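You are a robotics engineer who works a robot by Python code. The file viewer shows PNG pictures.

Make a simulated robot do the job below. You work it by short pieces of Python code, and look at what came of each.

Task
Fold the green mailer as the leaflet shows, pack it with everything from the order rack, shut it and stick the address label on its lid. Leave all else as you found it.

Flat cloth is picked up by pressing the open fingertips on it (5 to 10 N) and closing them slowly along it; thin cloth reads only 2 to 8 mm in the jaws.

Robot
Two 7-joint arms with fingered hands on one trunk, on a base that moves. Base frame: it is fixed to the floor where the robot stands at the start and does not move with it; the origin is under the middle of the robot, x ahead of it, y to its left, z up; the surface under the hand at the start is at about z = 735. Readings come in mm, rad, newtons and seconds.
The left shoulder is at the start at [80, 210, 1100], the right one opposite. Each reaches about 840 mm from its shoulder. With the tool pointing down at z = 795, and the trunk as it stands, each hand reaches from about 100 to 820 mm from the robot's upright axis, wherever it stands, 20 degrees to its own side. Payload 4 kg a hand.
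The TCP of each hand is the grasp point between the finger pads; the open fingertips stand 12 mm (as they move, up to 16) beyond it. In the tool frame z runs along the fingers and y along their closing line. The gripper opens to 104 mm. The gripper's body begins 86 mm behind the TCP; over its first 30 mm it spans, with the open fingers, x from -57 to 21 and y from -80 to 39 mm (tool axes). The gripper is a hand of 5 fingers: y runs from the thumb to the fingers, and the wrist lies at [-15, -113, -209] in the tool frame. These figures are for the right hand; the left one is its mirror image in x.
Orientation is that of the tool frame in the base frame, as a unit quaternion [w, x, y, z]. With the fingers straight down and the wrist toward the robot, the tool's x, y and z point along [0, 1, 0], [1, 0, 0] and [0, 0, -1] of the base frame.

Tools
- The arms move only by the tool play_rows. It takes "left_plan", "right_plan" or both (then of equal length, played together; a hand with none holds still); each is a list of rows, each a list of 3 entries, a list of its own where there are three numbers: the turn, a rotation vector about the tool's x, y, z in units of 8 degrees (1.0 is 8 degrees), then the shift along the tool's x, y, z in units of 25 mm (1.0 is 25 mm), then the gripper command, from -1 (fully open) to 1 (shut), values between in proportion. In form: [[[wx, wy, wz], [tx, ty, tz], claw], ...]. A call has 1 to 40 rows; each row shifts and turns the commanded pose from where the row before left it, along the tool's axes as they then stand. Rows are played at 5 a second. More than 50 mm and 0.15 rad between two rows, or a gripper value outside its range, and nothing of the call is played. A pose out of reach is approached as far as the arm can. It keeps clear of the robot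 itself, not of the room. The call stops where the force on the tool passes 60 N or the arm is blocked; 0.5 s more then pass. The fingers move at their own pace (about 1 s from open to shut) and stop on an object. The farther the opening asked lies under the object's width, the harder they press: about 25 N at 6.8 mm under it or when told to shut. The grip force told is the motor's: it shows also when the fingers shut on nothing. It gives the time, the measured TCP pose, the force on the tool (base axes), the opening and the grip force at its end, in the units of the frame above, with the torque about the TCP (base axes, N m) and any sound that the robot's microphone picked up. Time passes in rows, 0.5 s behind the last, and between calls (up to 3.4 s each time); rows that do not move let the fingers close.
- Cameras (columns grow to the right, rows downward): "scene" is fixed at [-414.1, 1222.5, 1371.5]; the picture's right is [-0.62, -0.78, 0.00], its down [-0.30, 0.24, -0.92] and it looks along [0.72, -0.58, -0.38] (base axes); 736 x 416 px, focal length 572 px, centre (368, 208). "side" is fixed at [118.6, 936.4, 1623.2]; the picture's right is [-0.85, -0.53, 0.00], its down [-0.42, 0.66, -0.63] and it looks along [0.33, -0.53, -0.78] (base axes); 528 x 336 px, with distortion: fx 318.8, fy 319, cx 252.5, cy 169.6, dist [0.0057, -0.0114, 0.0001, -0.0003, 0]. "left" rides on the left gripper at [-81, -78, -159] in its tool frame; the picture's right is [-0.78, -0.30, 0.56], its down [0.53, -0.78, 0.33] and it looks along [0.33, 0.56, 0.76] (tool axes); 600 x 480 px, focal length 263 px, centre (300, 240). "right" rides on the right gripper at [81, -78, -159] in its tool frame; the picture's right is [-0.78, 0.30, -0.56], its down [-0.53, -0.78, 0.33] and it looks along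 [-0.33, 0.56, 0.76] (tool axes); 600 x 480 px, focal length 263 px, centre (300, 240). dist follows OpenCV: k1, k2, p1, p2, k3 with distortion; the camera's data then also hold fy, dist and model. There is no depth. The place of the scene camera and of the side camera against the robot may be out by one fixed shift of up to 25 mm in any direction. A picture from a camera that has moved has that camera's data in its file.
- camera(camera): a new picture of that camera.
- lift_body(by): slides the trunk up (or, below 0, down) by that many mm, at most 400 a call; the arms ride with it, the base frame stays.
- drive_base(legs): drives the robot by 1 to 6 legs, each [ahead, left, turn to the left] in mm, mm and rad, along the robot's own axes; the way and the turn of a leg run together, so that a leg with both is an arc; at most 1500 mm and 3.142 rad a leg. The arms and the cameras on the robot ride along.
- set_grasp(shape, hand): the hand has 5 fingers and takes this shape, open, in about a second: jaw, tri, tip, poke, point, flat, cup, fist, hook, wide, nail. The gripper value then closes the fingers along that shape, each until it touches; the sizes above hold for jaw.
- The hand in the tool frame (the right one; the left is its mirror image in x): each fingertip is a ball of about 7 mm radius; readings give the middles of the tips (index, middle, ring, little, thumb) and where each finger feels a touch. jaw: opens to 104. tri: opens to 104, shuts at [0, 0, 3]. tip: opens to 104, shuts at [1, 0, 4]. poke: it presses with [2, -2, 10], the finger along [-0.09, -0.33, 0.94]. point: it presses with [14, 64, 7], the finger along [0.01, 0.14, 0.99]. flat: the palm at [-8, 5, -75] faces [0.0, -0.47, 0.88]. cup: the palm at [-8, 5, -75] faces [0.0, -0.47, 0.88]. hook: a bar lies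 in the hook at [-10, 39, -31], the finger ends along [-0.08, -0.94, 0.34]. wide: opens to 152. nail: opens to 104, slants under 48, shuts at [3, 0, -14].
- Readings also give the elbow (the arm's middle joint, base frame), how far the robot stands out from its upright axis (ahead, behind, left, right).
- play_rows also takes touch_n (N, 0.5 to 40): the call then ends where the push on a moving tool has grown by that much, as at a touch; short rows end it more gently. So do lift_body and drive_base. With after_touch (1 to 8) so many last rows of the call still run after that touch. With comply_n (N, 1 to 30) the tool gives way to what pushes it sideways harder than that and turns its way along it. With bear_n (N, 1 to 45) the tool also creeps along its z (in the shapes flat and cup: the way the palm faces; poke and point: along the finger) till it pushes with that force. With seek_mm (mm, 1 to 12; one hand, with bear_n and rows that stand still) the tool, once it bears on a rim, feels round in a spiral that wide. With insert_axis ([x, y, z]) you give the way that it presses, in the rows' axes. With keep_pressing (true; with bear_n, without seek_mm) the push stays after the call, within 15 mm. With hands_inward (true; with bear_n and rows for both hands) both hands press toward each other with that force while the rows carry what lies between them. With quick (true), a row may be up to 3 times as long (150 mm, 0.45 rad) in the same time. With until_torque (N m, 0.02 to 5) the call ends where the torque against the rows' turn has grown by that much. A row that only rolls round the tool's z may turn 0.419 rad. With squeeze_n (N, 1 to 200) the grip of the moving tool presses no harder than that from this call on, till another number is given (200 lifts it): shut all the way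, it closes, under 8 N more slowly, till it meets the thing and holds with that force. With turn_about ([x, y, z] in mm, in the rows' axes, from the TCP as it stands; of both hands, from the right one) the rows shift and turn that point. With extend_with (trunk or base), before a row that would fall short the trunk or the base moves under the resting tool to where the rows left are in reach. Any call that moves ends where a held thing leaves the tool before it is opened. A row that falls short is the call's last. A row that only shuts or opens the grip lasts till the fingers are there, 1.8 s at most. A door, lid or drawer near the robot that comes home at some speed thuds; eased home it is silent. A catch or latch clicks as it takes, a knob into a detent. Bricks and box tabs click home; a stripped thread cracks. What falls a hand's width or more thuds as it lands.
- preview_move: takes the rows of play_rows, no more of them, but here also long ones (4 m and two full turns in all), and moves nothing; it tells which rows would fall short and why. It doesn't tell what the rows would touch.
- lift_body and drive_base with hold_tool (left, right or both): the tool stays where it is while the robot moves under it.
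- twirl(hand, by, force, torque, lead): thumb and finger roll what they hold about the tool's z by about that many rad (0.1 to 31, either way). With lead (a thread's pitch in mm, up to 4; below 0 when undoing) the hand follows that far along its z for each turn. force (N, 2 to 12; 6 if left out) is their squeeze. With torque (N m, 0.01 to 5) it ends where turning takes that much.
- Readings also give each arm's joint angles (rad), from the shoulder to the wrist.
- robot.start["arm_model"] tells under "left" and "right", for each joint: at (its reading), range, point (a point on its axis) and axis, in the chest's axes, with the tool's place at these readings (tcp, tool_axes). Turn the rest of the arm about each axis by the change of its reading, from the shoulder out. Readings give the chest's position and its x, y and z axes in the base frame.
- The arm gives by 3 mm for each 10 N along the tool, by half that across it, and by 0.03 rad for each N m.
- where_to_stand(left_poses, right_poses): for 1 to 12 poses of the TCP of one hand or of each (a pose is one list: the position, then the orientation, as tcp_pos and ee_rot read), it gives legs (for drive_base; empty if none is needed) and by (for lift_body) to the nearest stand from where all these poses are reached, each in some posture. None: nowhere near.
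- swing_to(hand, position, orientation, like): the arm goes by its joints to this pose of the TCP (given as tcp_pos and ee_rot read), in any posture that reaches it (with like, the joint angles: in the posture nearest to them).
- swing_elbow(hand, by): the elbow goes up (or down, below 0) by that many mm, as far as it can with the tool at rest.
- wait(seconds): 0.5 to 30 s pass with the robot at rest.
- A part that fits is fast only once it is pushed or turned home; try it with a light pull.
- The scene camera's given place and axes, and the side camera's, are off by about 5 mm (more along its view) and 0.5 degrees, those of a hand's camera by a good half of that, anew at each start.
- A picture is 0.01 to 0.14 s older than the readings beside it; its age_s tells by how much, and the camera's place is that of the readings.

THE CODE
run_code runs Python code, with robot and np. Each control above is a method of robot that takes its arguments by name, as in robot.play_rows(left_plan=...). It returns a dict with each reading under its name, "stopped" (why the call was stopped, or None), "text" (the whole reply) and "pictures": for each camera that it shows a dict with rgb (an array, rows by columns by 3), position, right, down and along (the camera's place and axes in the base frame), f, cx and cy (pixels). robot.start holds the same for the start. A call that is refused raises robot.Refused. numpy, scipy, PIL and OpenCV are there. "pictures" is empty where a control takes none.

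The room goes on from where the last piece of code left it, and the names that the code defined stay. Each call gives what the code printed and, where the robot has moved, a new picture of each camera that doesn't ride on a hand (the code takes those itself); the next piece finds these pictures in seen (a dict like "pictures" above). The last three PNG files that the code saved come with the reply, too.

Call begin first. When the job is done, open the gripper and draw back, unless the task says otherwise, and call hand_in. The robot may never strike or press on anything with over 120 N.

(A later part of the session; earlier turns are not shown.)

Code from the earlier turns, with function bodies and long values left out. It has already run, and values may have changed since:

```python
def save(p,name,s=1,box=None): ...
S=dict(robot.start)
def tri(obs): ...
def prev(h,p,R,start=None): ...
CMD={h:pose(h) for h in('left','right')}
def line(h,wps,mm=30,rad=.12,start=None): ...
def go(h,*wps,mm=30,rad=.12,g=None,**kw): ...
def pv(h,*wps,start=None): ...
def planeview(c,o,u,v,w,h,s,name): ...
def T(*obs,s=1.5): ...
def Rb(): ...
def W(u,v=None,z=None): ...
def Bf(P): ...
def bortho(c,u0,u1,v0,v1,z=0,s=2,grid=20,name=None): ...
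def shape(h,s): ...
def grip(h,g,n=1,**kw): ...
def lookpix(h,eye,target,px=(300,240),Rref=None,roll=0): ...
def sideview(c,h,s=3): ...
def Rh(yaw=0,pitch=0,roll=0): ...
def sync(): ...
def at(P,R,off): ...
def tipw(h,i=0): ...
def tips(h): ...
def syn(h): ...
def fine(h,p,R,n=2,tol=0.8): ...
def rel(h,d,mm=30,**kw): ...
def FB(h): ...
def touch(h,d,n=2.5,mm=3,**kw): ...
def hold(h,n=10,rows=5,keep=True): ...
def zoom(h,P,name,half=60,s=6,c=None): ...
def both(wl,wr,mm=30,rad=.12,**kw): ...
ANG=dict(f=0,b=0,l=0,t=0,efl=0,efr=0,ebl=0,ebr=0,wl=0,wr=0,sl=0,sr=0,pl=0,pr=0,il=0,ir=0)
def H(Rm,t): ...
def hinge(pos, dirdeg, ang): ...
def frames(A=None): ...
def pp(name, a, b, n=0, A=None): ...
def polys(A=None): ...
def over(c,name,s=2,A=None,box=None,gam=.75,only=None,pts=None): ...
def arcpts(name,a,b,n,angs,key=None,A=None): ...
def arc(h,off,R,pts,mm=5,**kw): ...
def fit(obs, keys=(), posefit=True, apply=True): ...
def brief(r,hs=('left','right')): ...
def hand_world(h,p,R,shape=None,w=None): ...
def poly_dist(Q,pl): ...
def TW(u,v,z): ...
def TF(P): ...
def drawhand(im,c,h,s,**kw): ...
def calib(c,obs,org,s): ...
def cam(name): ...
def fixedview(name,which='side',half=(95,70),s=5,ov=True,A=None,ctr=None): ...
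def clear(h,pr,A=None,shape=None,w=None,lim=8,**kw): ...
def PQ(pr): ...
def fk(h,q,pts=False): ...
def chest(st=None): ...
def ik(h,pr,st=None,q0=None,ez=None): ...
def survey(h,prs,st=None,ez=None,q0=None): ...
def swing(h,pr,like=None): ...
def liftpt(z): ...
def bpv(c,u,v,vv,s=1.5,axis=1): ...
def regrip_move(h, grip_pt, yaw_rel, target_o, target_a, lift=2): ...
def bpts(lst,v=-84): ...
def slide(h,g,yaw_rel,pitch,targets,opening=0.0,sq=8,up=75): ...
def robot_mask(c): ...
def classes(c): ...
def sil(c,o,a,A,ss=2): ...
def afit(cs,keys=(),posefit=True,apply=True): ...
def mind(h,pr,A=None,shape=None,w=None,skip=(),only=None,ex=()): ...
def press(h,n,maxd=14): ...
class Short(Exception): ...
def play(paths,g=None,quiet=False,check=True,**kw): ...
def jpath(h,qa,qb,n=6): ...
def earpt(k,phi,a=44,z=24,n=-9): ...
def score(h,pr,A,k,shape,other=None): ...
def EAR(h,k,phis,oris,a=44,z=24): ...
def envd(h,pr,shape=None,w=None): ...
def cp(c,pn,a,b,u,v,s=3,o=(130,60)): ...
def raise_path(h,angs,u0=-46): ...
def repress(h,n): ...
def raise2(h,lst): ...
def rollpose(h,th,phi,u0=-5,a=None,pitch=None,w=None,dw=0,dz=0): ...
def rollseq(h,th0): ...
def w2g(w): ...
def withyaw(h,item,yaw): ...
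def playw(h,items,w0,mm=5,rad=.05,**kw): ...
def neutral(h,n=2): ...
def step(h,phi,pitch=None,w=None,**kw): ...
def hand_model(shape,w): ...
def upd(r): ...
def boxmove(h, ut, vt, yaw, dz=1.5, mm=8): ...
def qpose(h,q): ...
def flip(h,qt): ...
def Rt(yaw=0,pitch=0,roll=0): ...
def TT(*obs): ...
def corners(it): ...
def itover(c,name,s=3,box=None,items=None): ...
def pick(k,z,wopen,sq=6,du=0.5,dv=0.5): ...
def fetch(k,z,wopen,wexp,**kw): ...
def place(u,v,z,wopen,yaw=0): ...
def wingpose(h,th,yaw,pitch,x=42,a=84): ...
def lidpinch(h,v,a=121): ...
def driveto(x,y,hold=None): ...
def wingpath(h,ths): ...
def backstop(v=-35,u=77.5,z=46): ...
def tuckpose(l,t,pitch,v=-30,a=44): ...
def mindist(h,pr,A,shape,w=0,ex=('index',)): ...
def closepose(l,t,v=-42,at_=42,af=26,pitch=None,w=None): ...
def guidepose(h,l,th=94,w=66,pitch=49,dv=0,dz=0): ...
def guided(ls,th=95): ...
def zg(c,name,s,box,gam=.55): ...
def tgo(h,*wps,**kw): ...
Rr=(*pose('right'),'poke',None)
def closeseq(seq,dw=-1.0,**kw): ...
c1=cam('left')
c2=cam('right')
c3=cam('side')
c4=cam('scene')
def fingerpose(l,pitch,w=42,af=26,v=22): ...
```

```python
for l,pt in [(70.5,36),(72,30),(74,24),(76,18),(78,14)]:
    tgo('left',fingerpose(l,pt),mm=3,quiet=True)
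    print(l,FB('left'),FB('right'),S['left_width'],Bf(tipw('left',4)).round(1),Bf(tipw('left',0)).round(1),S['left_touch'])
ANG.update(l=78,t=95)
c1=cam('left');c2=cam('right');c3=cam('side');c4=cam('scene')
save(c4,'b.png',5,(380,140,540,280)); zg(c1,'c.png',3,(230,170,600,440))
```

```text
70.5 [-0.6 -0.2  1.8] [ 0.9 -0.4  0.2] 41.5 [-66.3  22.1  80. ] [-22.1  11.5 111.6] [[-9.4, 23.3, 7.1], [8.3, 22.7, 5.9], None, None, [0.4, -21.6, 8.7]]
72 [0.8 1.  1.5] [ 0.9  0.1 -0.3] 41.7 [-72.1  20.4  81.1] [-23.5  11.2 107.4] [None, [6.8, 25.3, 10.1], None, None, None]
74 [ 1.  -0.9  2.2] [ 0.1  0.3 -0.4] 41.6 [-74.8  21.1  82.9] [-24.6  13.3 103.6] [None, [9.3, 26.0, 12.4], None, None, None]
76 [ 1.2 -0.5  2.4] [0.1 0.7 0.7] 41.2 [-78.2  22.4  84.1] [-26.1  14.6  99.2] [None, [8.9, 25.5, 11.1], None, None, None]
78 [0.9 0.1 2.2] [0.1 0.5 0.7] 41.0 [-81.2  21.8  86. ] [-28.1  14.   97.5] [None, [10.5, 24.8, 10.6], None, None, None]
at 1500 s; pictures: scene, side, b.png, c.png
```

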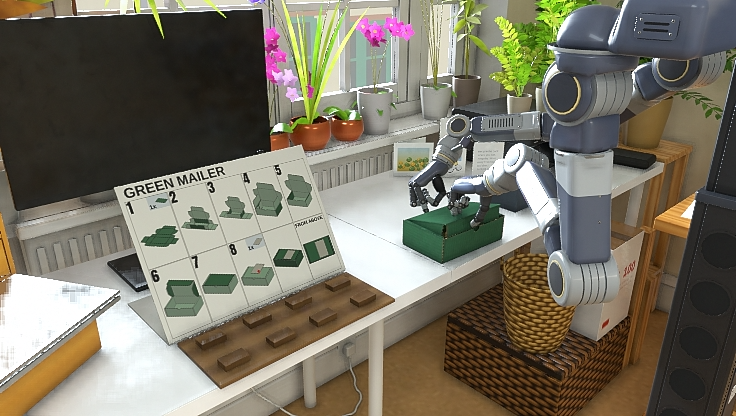

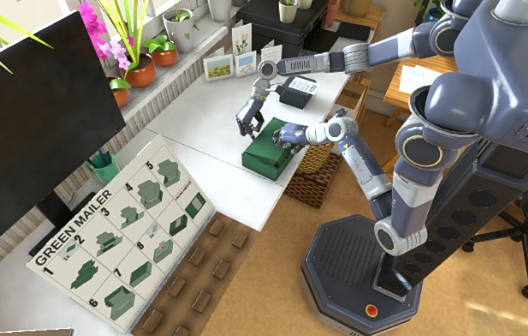

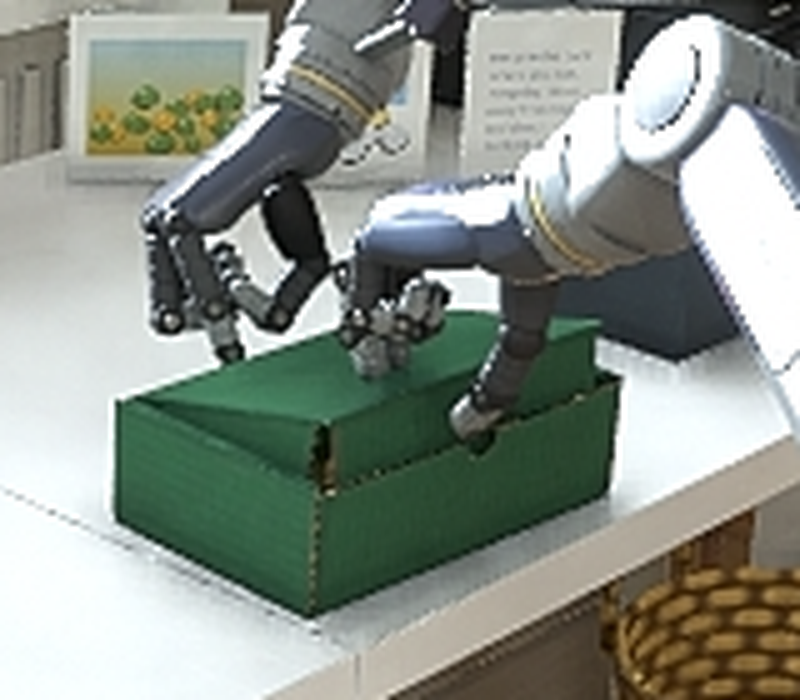

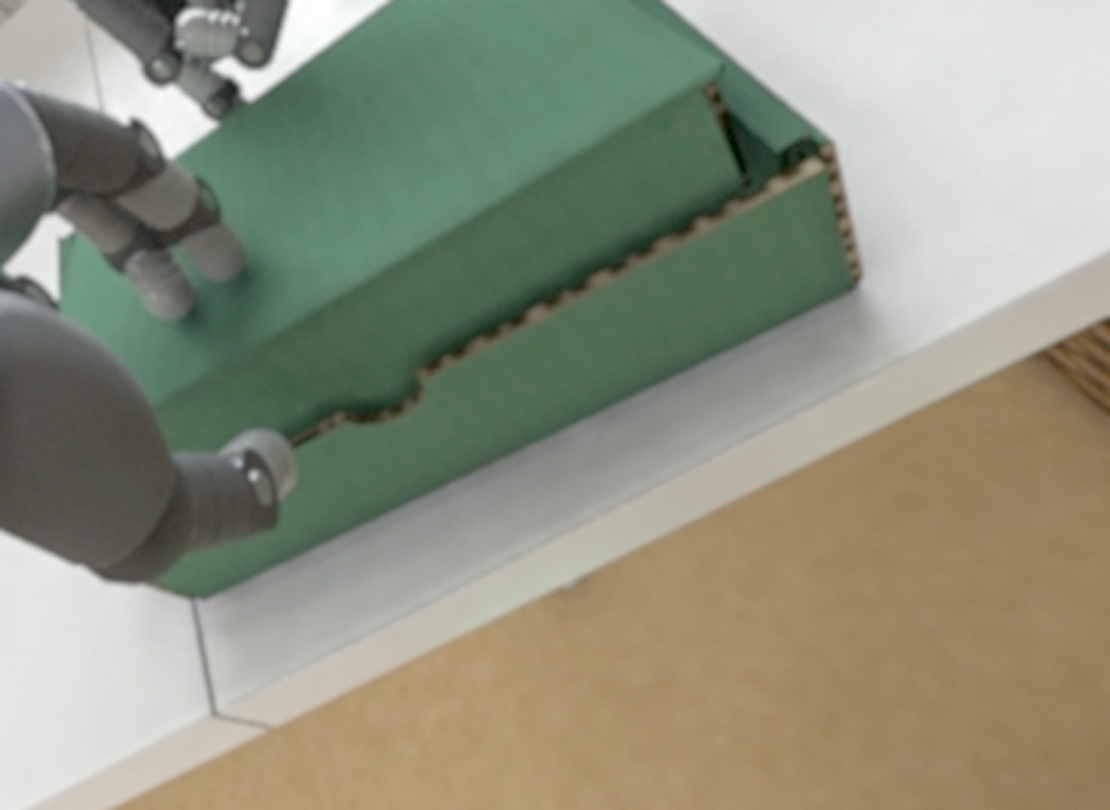

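```python
for l,pt in [(81,11),(84,8),(86,7),(88,6),(89.5,5),(91,5),(92,5),(93,5)]:
    tgo('left',fingerpose(l,pt),mm=3,quiet=True)
    print(l,FB('left'),FB('right'),S['left_width'],Bf(tipw('left',1)).round(1),Bf(tipw('left',0)).round(1))
    if FB('left')[2]>7: break
ANG.update(l=90,t=88)
c1=cam('left');c2=cam('right');c3=cam('side');c4=cam('scene')
save(c4,'b.png',5,(380,140,540,280)); zg(c1,'c.png',3,(230,120,600,440))
```

```text
81 [ 0.7 -0.3  3. ] [0.1 0.3 0.2] 41.6 [-31.   30.2  95. ] [-30.   12.8  94.1]
84 [1.3 0.6 1.8] [-0.3  0.  -0.6] 41.1 [-31.7  31.   86.6] [-31.2  13.3  86.9]
86 [ 0.9 -0.   2.2] [-0.4 -0.2 -0.4] 41.9 [-34.1  29.9  83.2] [-31.3  11.4  83. ]
88 [-0.2  0.1  1.9] [ 0.4 -0.8  0.8] 40.9 [-33.5  30.3  81.3] [-31.5  12.1  80.7]
89.5 [-0.3  0.3  2.1] [-0.  -0.3  0.1] 42.0 [-32.8  31.6  79.7] [-31.4  12.5  78.6]
91 [-0.4 -0.5  2. ] [-0.1  0.  -0.4] 42.1 [-35.8  29.6  75.6] [-33.2  11.   74.1]
92 [ 0.5 -0.4  1.5] [ 0.   0.2 -0.5] 41.8 [-33.2  29.9  73.6] [-30.6  11.3  72.1]
93 [ 1.3 -0.4  1.3] [0.7 0.5 0.3] 42.1 [-35.5  31.9  72.7] [-35.3  13.2  73.8]
at 1505 s; pictures: scene, side, b.png, c.png
```

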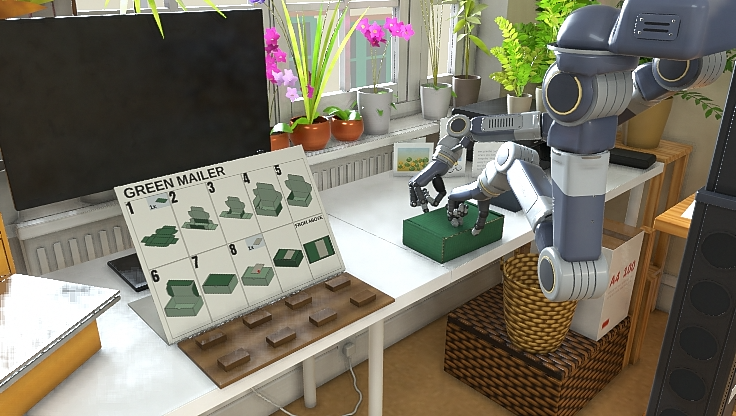

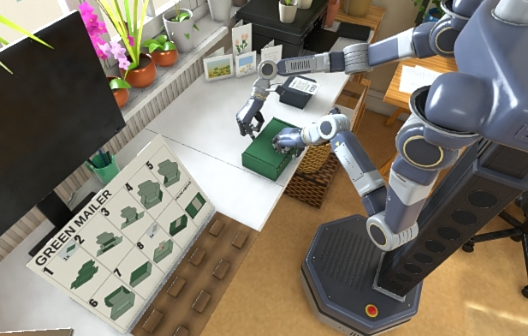

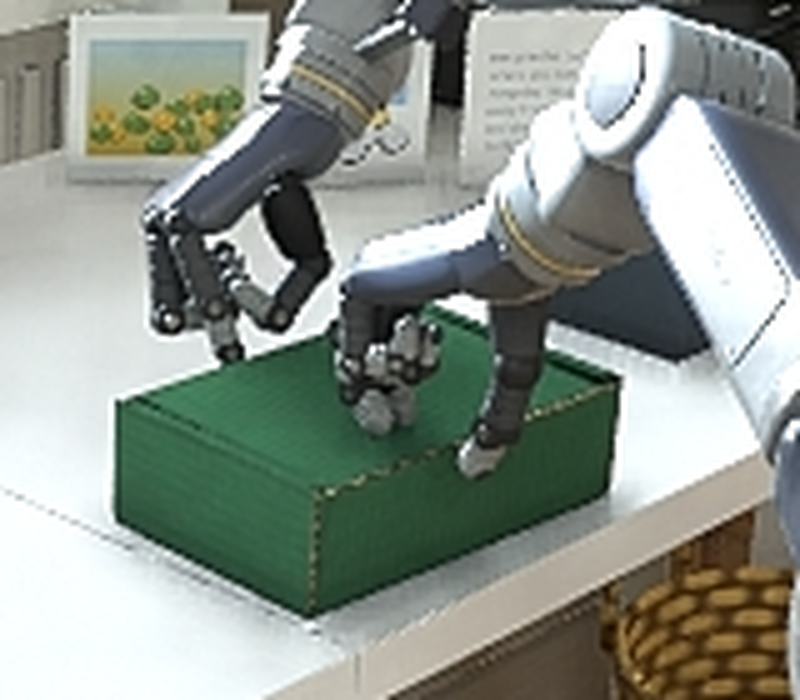

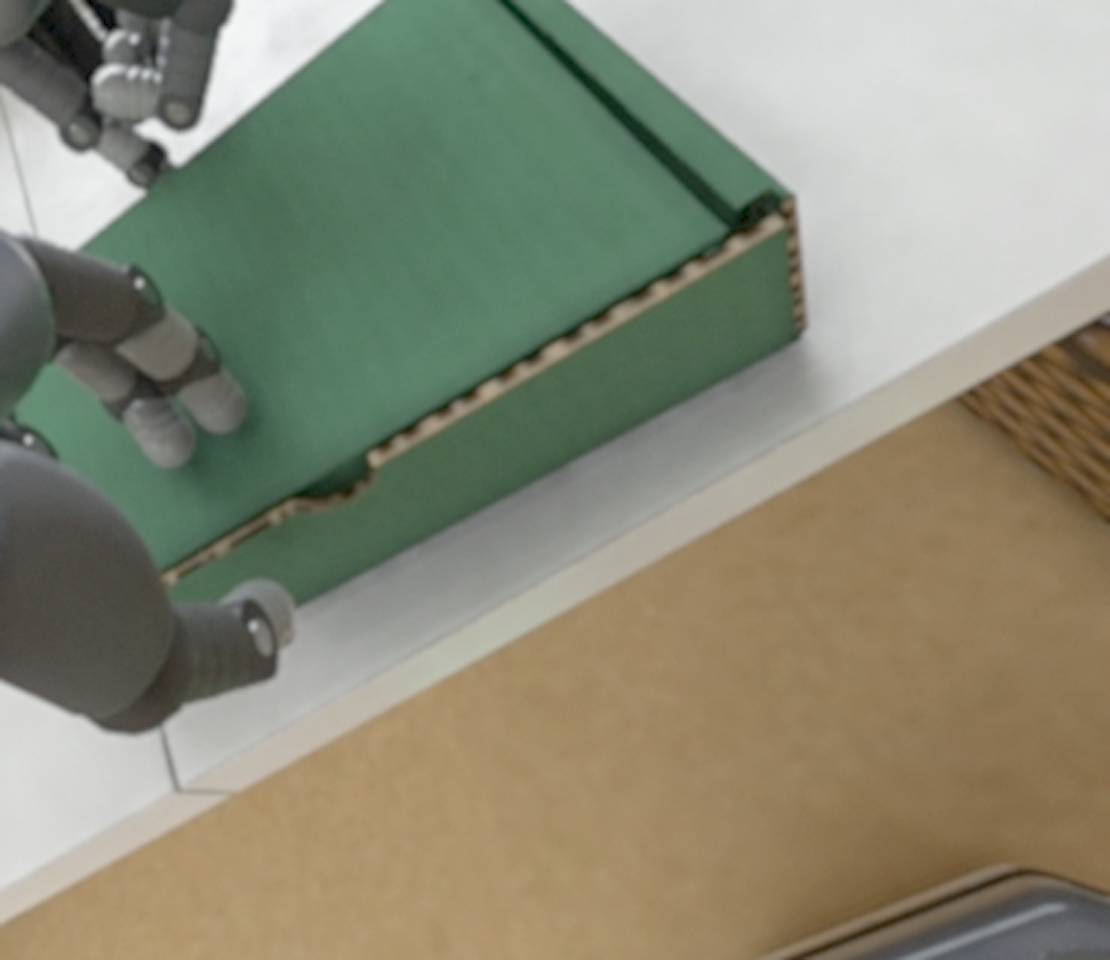

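```python
for l,pt in [(94,5),(95,5),(96,5),(97,5),(98,5)]:
    tgo('left',fingerpose(l,pt),mm=3,quiet=True)
    print(l,FB('left'),FB('right'),S['left_width'],Bf(tipw('left',1)).round(1),Bf(tipw('left',0)).round(1))
    if FB('left')[2]>4: break
r=upd(robot.wait(seconds=5)); print(FB('left'),Bf(tipw('left',1)).round(1))
c1=cam('left');c4=cam('scene')
save(c4,'b.png',5,(380,140,540,280)); zg(c1,'c.png',3,(230,120,600,440))
```

```text
94 [-0.5  0.2  4.1] [-1.3  0.6  0.4] 41.0 [-35.1  31.6  72.3] [-35.8  15.   70.5]
[-0.7 -1.5  4.9] [-35.1  31.3  72. ]
at 1511 s; pictures: scene, side, b.png, c.png
```

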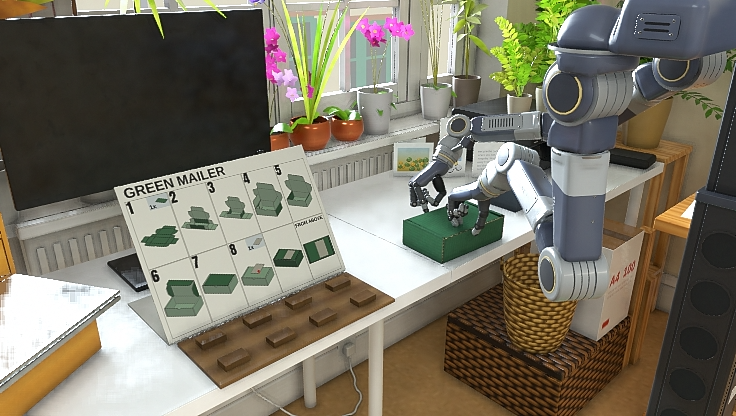

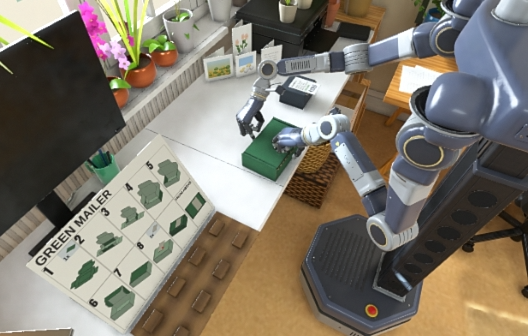

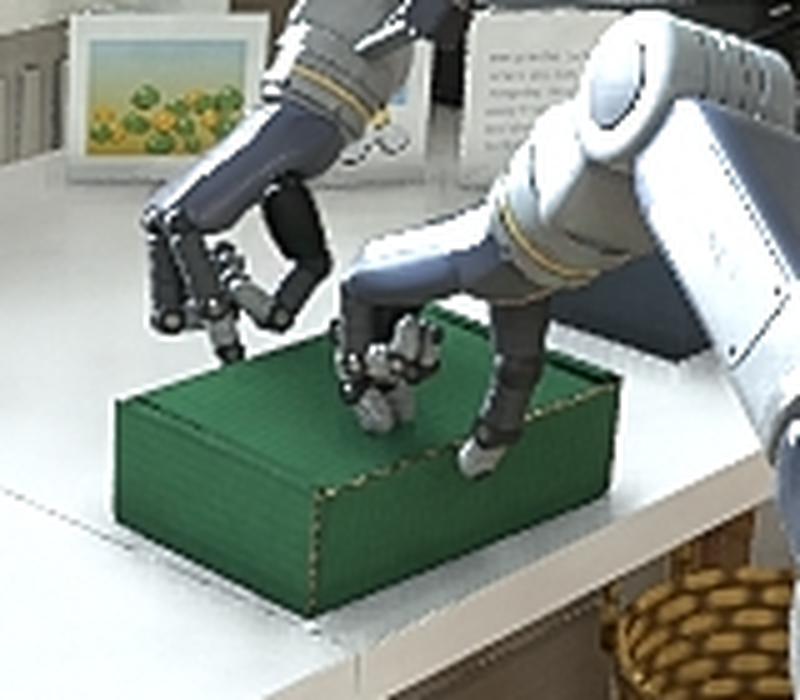

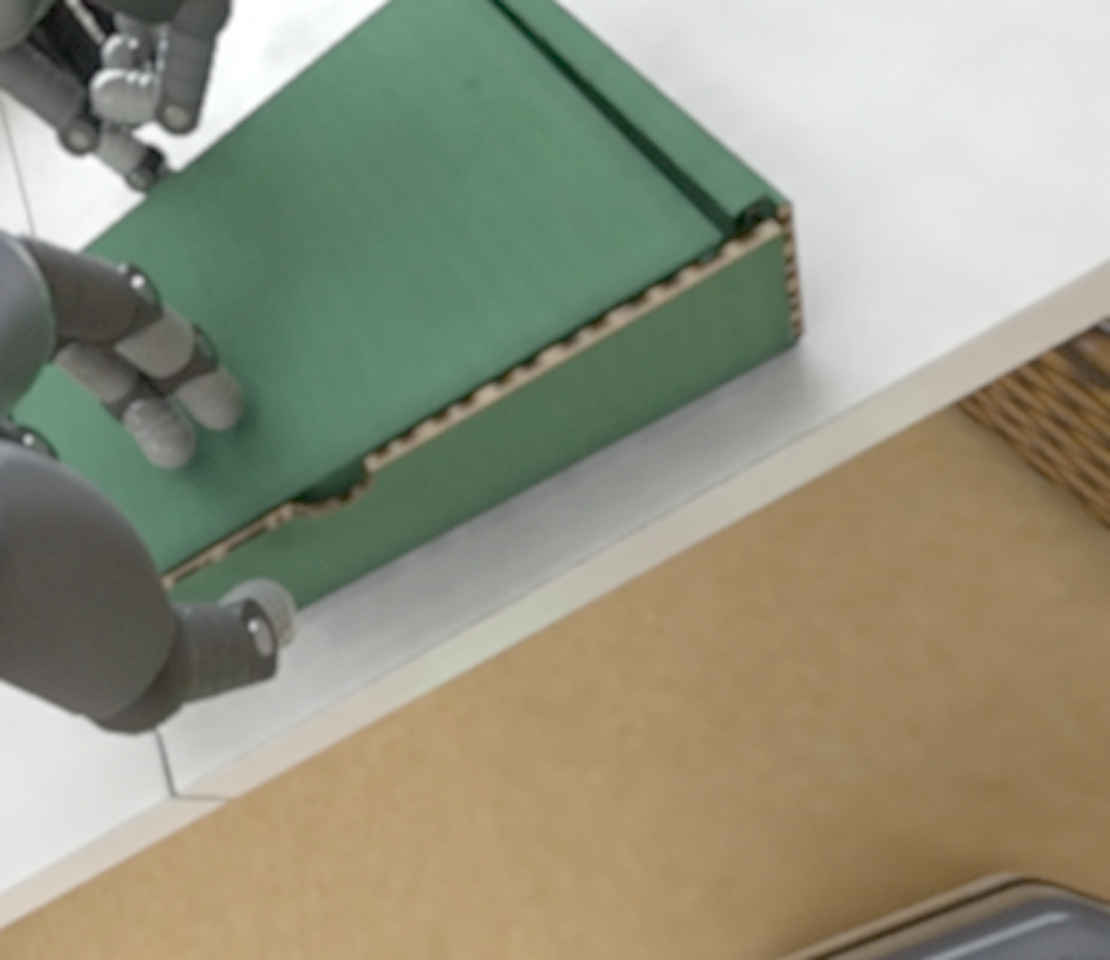

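```python
r=upd(robot.wait(seconds=20)); print(FB('left'))
for dz in (3,3,3,3,4):
    p,R=CMD['left']; tgo('left',(p+[0,0,dz],R),mm=2,quiet=True)
    print(FB('left'),Bf(tipw('left',1)).round(1),S['left_touch'])
r=upd(robot.wait(seconds=2))
c1=cam('left');c4=cam('scene')
save(c4,'b.png',5,(380,140,540,280)); zg(c1,'c.png',3,(230,120,600,440))
```

```text
[ 0.1 -0.3  4.3]
[0.8 0.2 0.3] [-36.7  31.   73.2] [[-13.2, 30.5, 11.4], None, None, None, None]
[ 1.4  1.5 -0.2] [-33.3  28.4  74.8] [[-13.2, 30.5, 11.4], None, None, None, None]
[ 0.2 -0.8 -0.6] [-32.4  30.6  77.7] [[-13.2, 30.5, 11.4], None, None, None, None]
[ 0.5  0.1 -0.9] [-33.4  31.2  80.3] [[-13.2, 30.5, 11.4], None, None, None, None]
[ 0.6 -1.  -0.1] [-33.8  31.4  83.9] [[-13.2, 30.5, 11.4], None, None, None, None]
at 1536 s; pictures: scene, side, b.png, c.png
```

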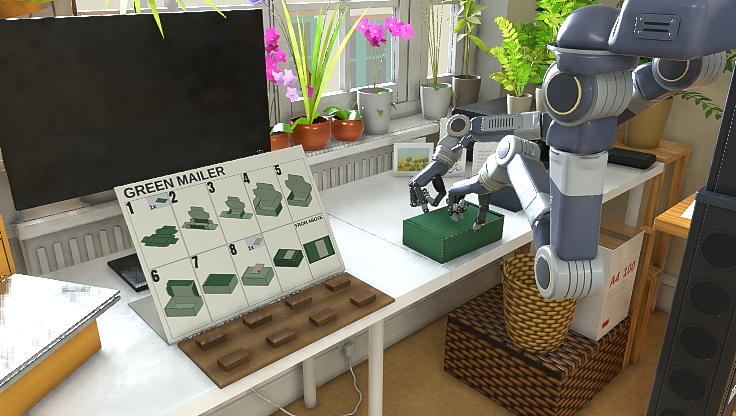

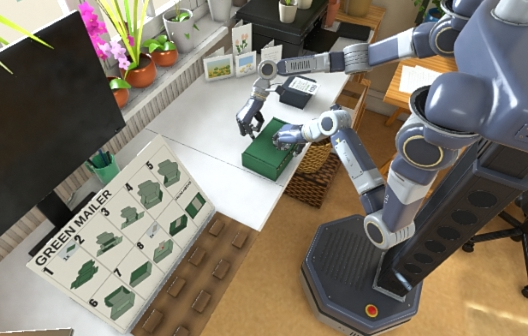

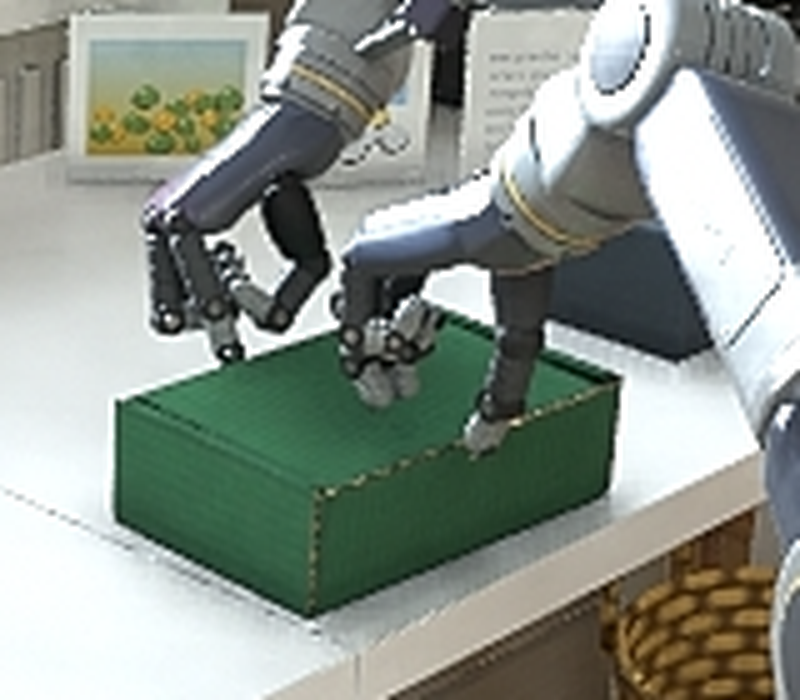

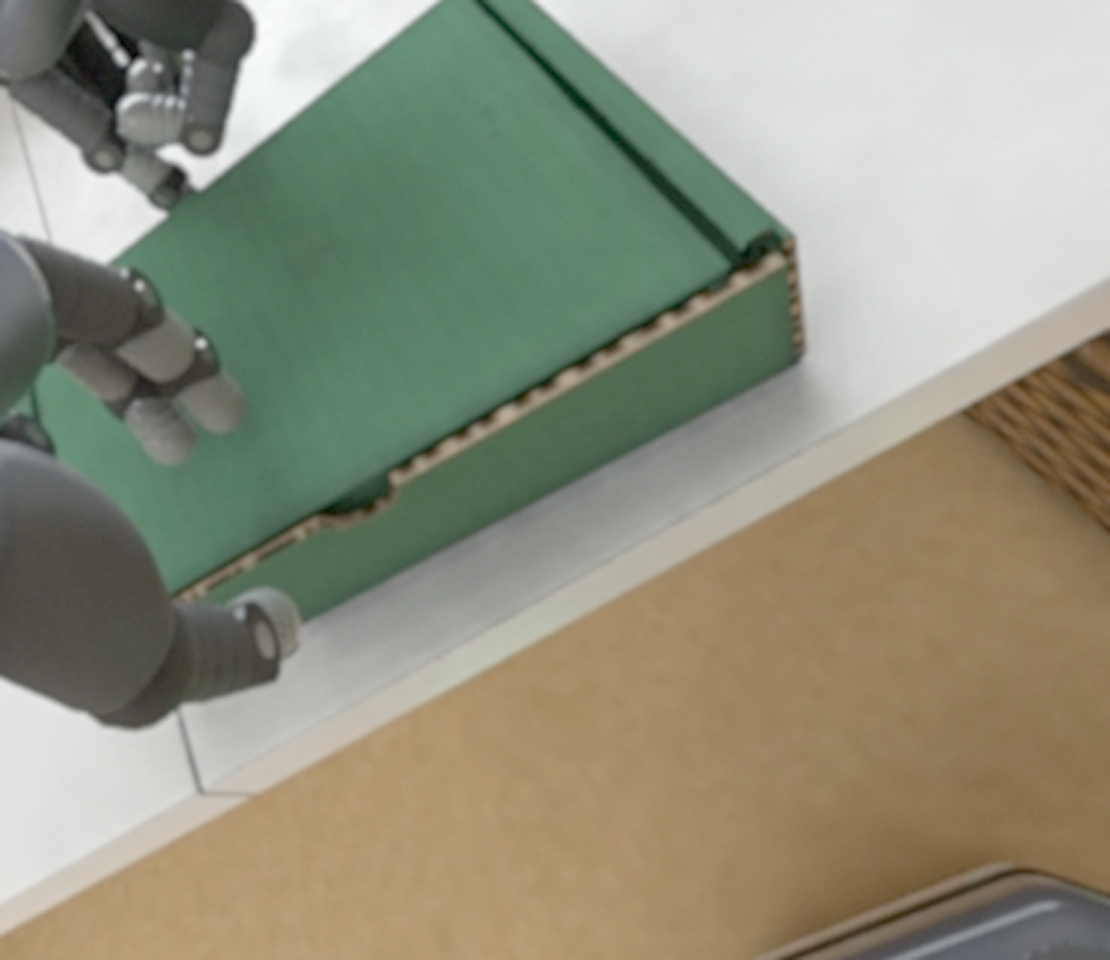

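```python
ANG.update(l=92,t=88)
syn('left'); syn('right')
rel('right',[15,0,0],mm=8,quiet=True); rel('right',[10,-30,90],quiet=True)
p,R=CMD['left']
go('left',(p+[0,0,50],R),(W([-10,130,170]),Rh(0,10)),quiet=True)
sync()
print(tips('left'),tips('right'))
pv_=(TW(-90,-365,190),Rt(0,25))
print(clear('right',pv_,shape='poke'))
go('right',(TW(-30,-250,220),Rt(30,15,10)),pv_,quiet=True)
c2=cam('right'); save(c2,'a.png',2); c1=cam('left'); save(c1,'b.png',1.5)
```

```text
left tips B: [[18.2, 120.5, 172.7], [19.2, 137.7, 172.6], [-26.6, 153.5, 224.2], [-28.3, 164.7, 231.0], [-37.1, 129.2, 163.7]] elbow [65.1, 420.2, 899.7] q [0.021, 0.134, -0.236, 2.08, -0.079, -1.395, 0.127]
right tips B: [[101.0, -17.2, 139.6], [124.4, -33.1, 182.7], [138.6, -43.6, 184.2], [150.0, -51.0, 186.6], [110.2, -27.1, 182.8]] elbow [328.8, -78.7, 1050.1] q [0.302, 1.086, -1.066, 0.864, 1.534, -1.255, -0.613]
None None
at 1543 s; pictures: scene, side, a.png, b.png
```

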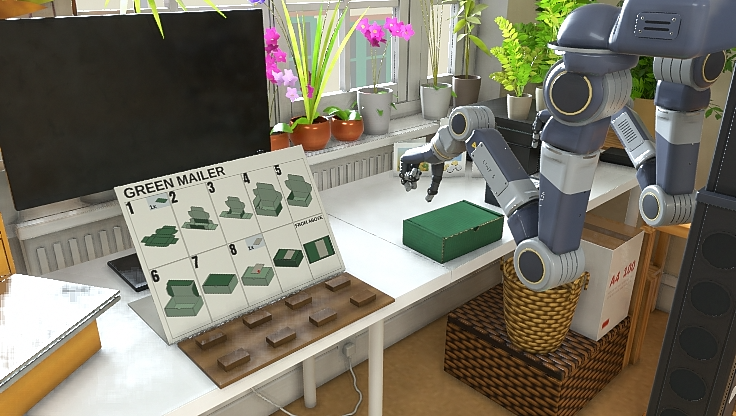

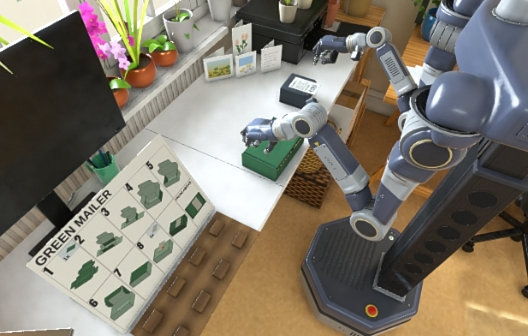

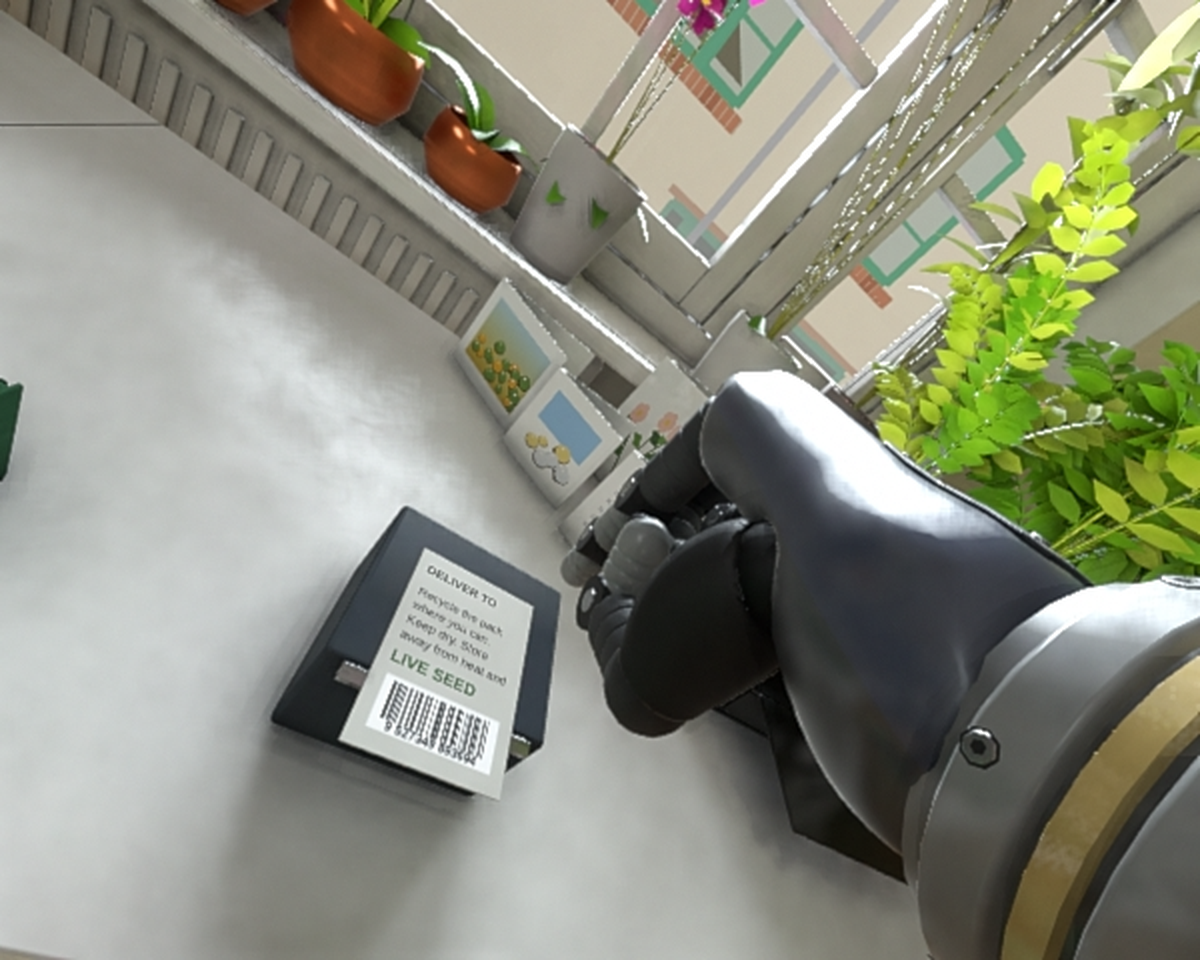

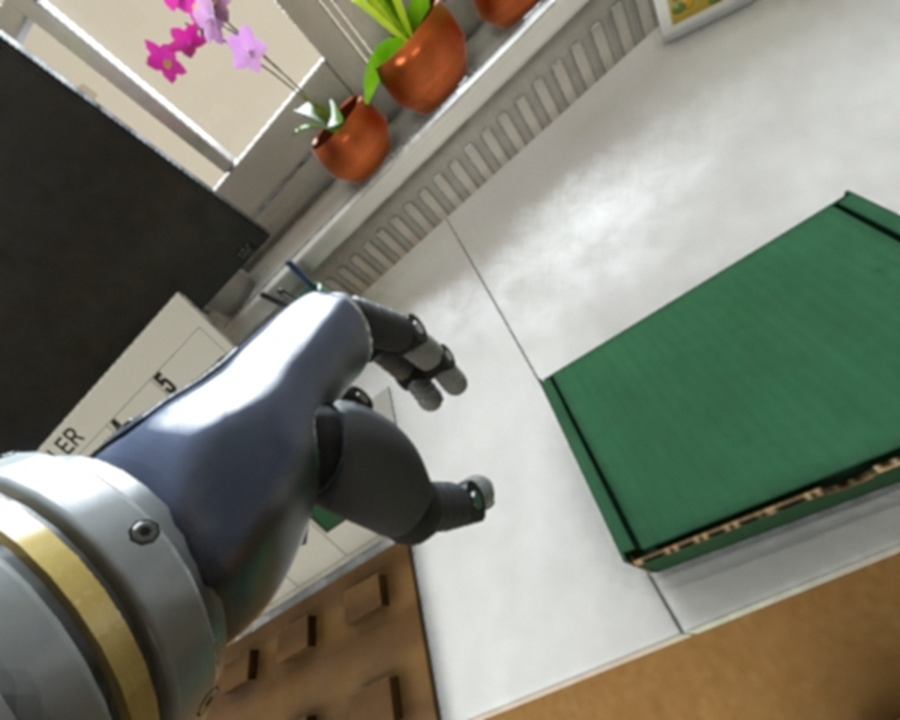

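```python
cA=c2
go('right',(TW(-130,-330,170),Rt(-10,55)),quiet=True)
cB=cam('right'); save(cB,'a.png',2)
go('right',(TW(-130,-440,160),Rt(45,45)),quiet=True)
cC=cam('right'); save(cC,'b.png',2)
print(tips('right'))
```

```text
right tips B: [[-18.5, -411.3, 159.8], [-35.4, -448.0, 192.0], [-28.6, -464.2, 194.6], [-23.8, -476.6, 198.0], [-44.1, -436.0, 187.9]] elbow [106.3, -126.7, 924.2] q [1.367, 0.48, -0.414, 1.197, 1.63, -1.758, -1.525]
None
at 1547 s; pictures: scene, side, a.png, b.png
```

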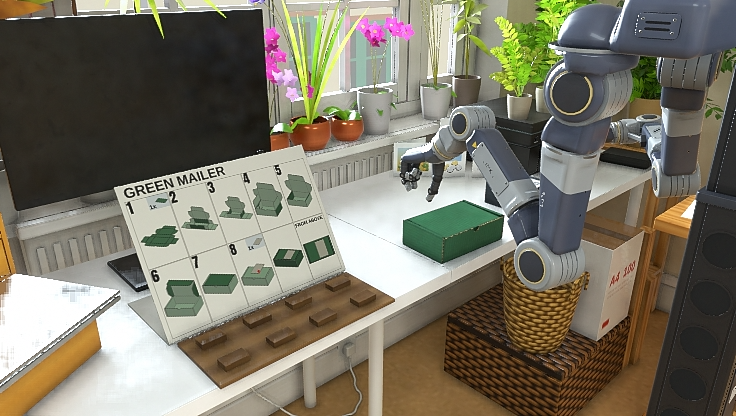

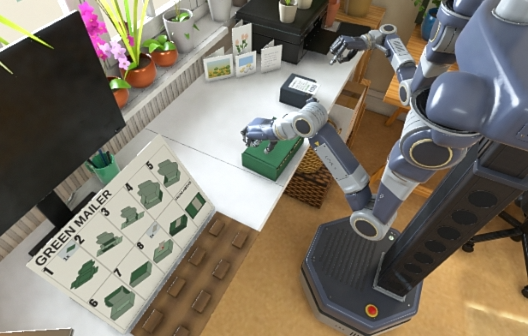

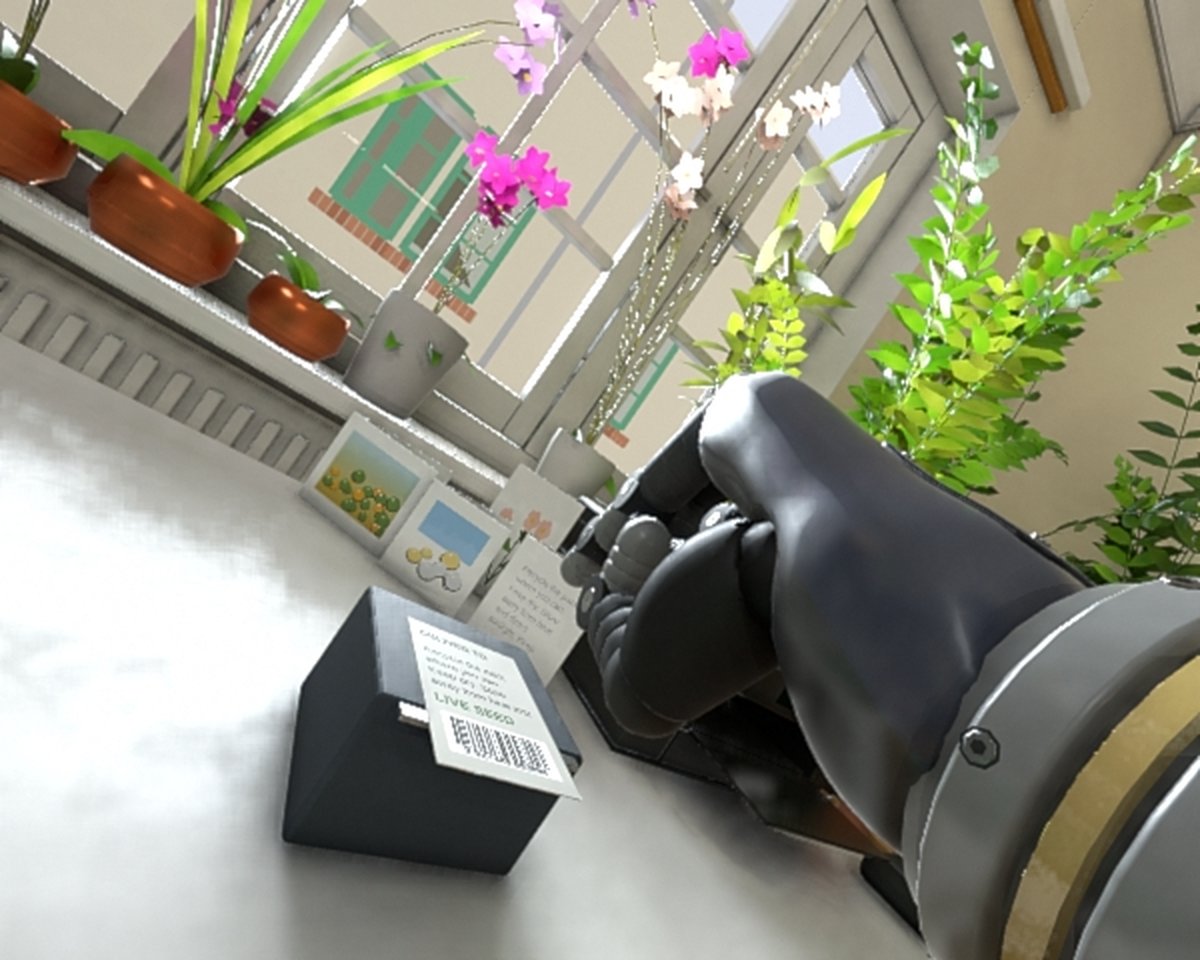

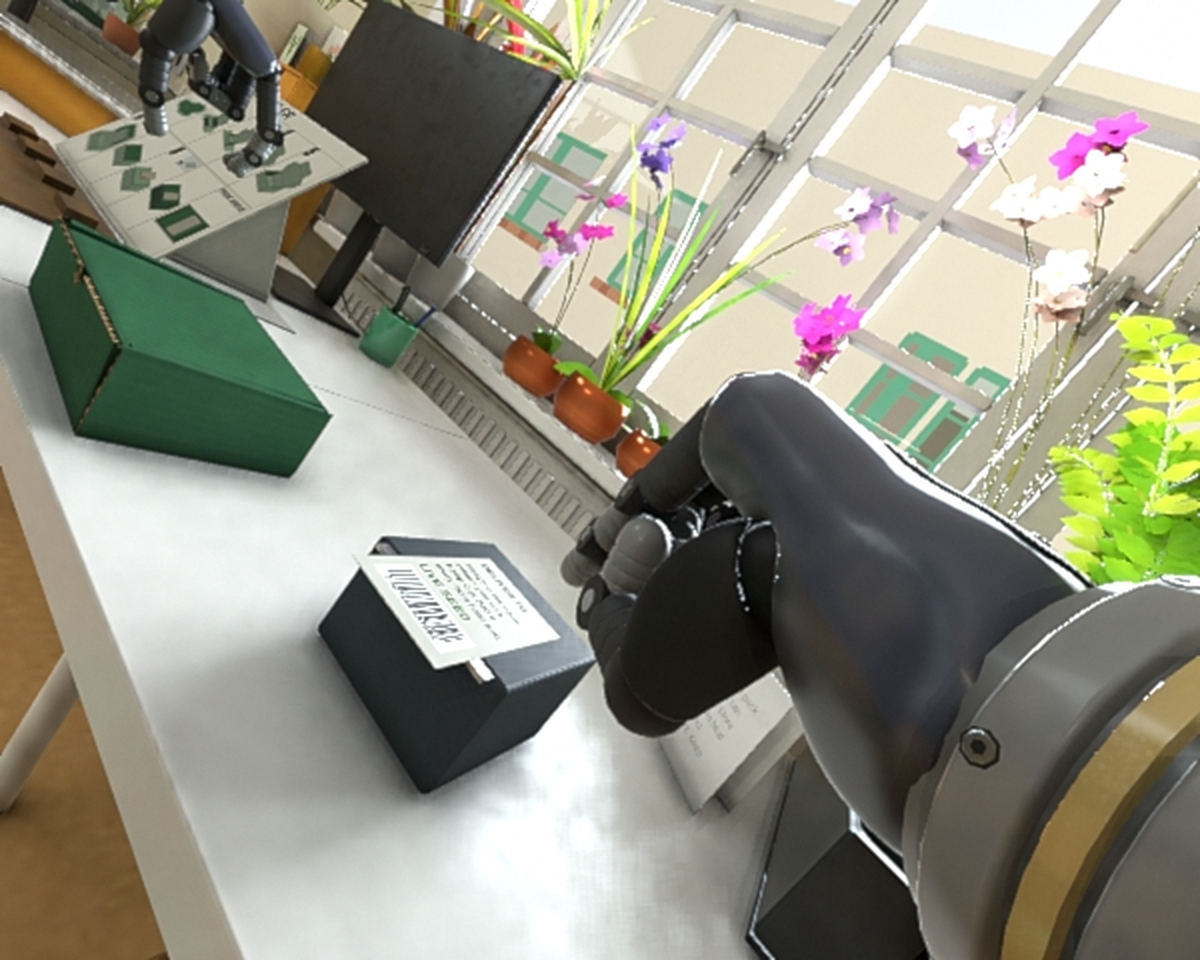

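```python
LP={'FL':[(340,739),(436,763),(355,556)],'FR':[(499,799),(581,799),(436,670)],'BL':[(424,548),(408,616),(488,559)],'BR':[(533,605),(513,659),(560,637)]}
LC={}
for k,v in LP.items():
    r=tri([(c,x/2-.25,y/2-.25) for c,(x,y) in zip((cA,cB,cC),v)])
    P=r[0] if isinstance(r,tuple) else r
    LC[k]=np.array(P); print(k,TF(P).round(1),r)
zg(cA,'a.png',6,(130,240,300,410)); zg(cB,'b.png',6,(130,280,300,450)); zg(cC,'c.png',6,(150,250,310,410))
```

```text
FL [-114.8 -327.6   75. ] (array([444.68462046, -62.36418071, 810.96644737]), [[-0.3, -0.2], [-0.1, 1.3], [0.8, -0.4]])
FR [-114.3 -403.4   74.8] (array([ 450.22690003, -137.96134476,  810.75274553]), [[0.0, 0.2], [-0.4, 2.0], [1.6, -1.3]])
BL [  -3.  -326.6   76.1] (array([556.14363342, -53.96789476, 812.07503098]), [[-0.1, 0.3], [-0.7, 1.2], [1.0, -0.9]])
BR [  -1.2 -402.4   76.1] (array([ 562.97763426, -129.46559582,  812.08375578]), [[-0.2, 0.3], [-0.4, 0.6], [0.8, -0.6]])
at 1547 s; pictures: a.png, b.png, c.png
```

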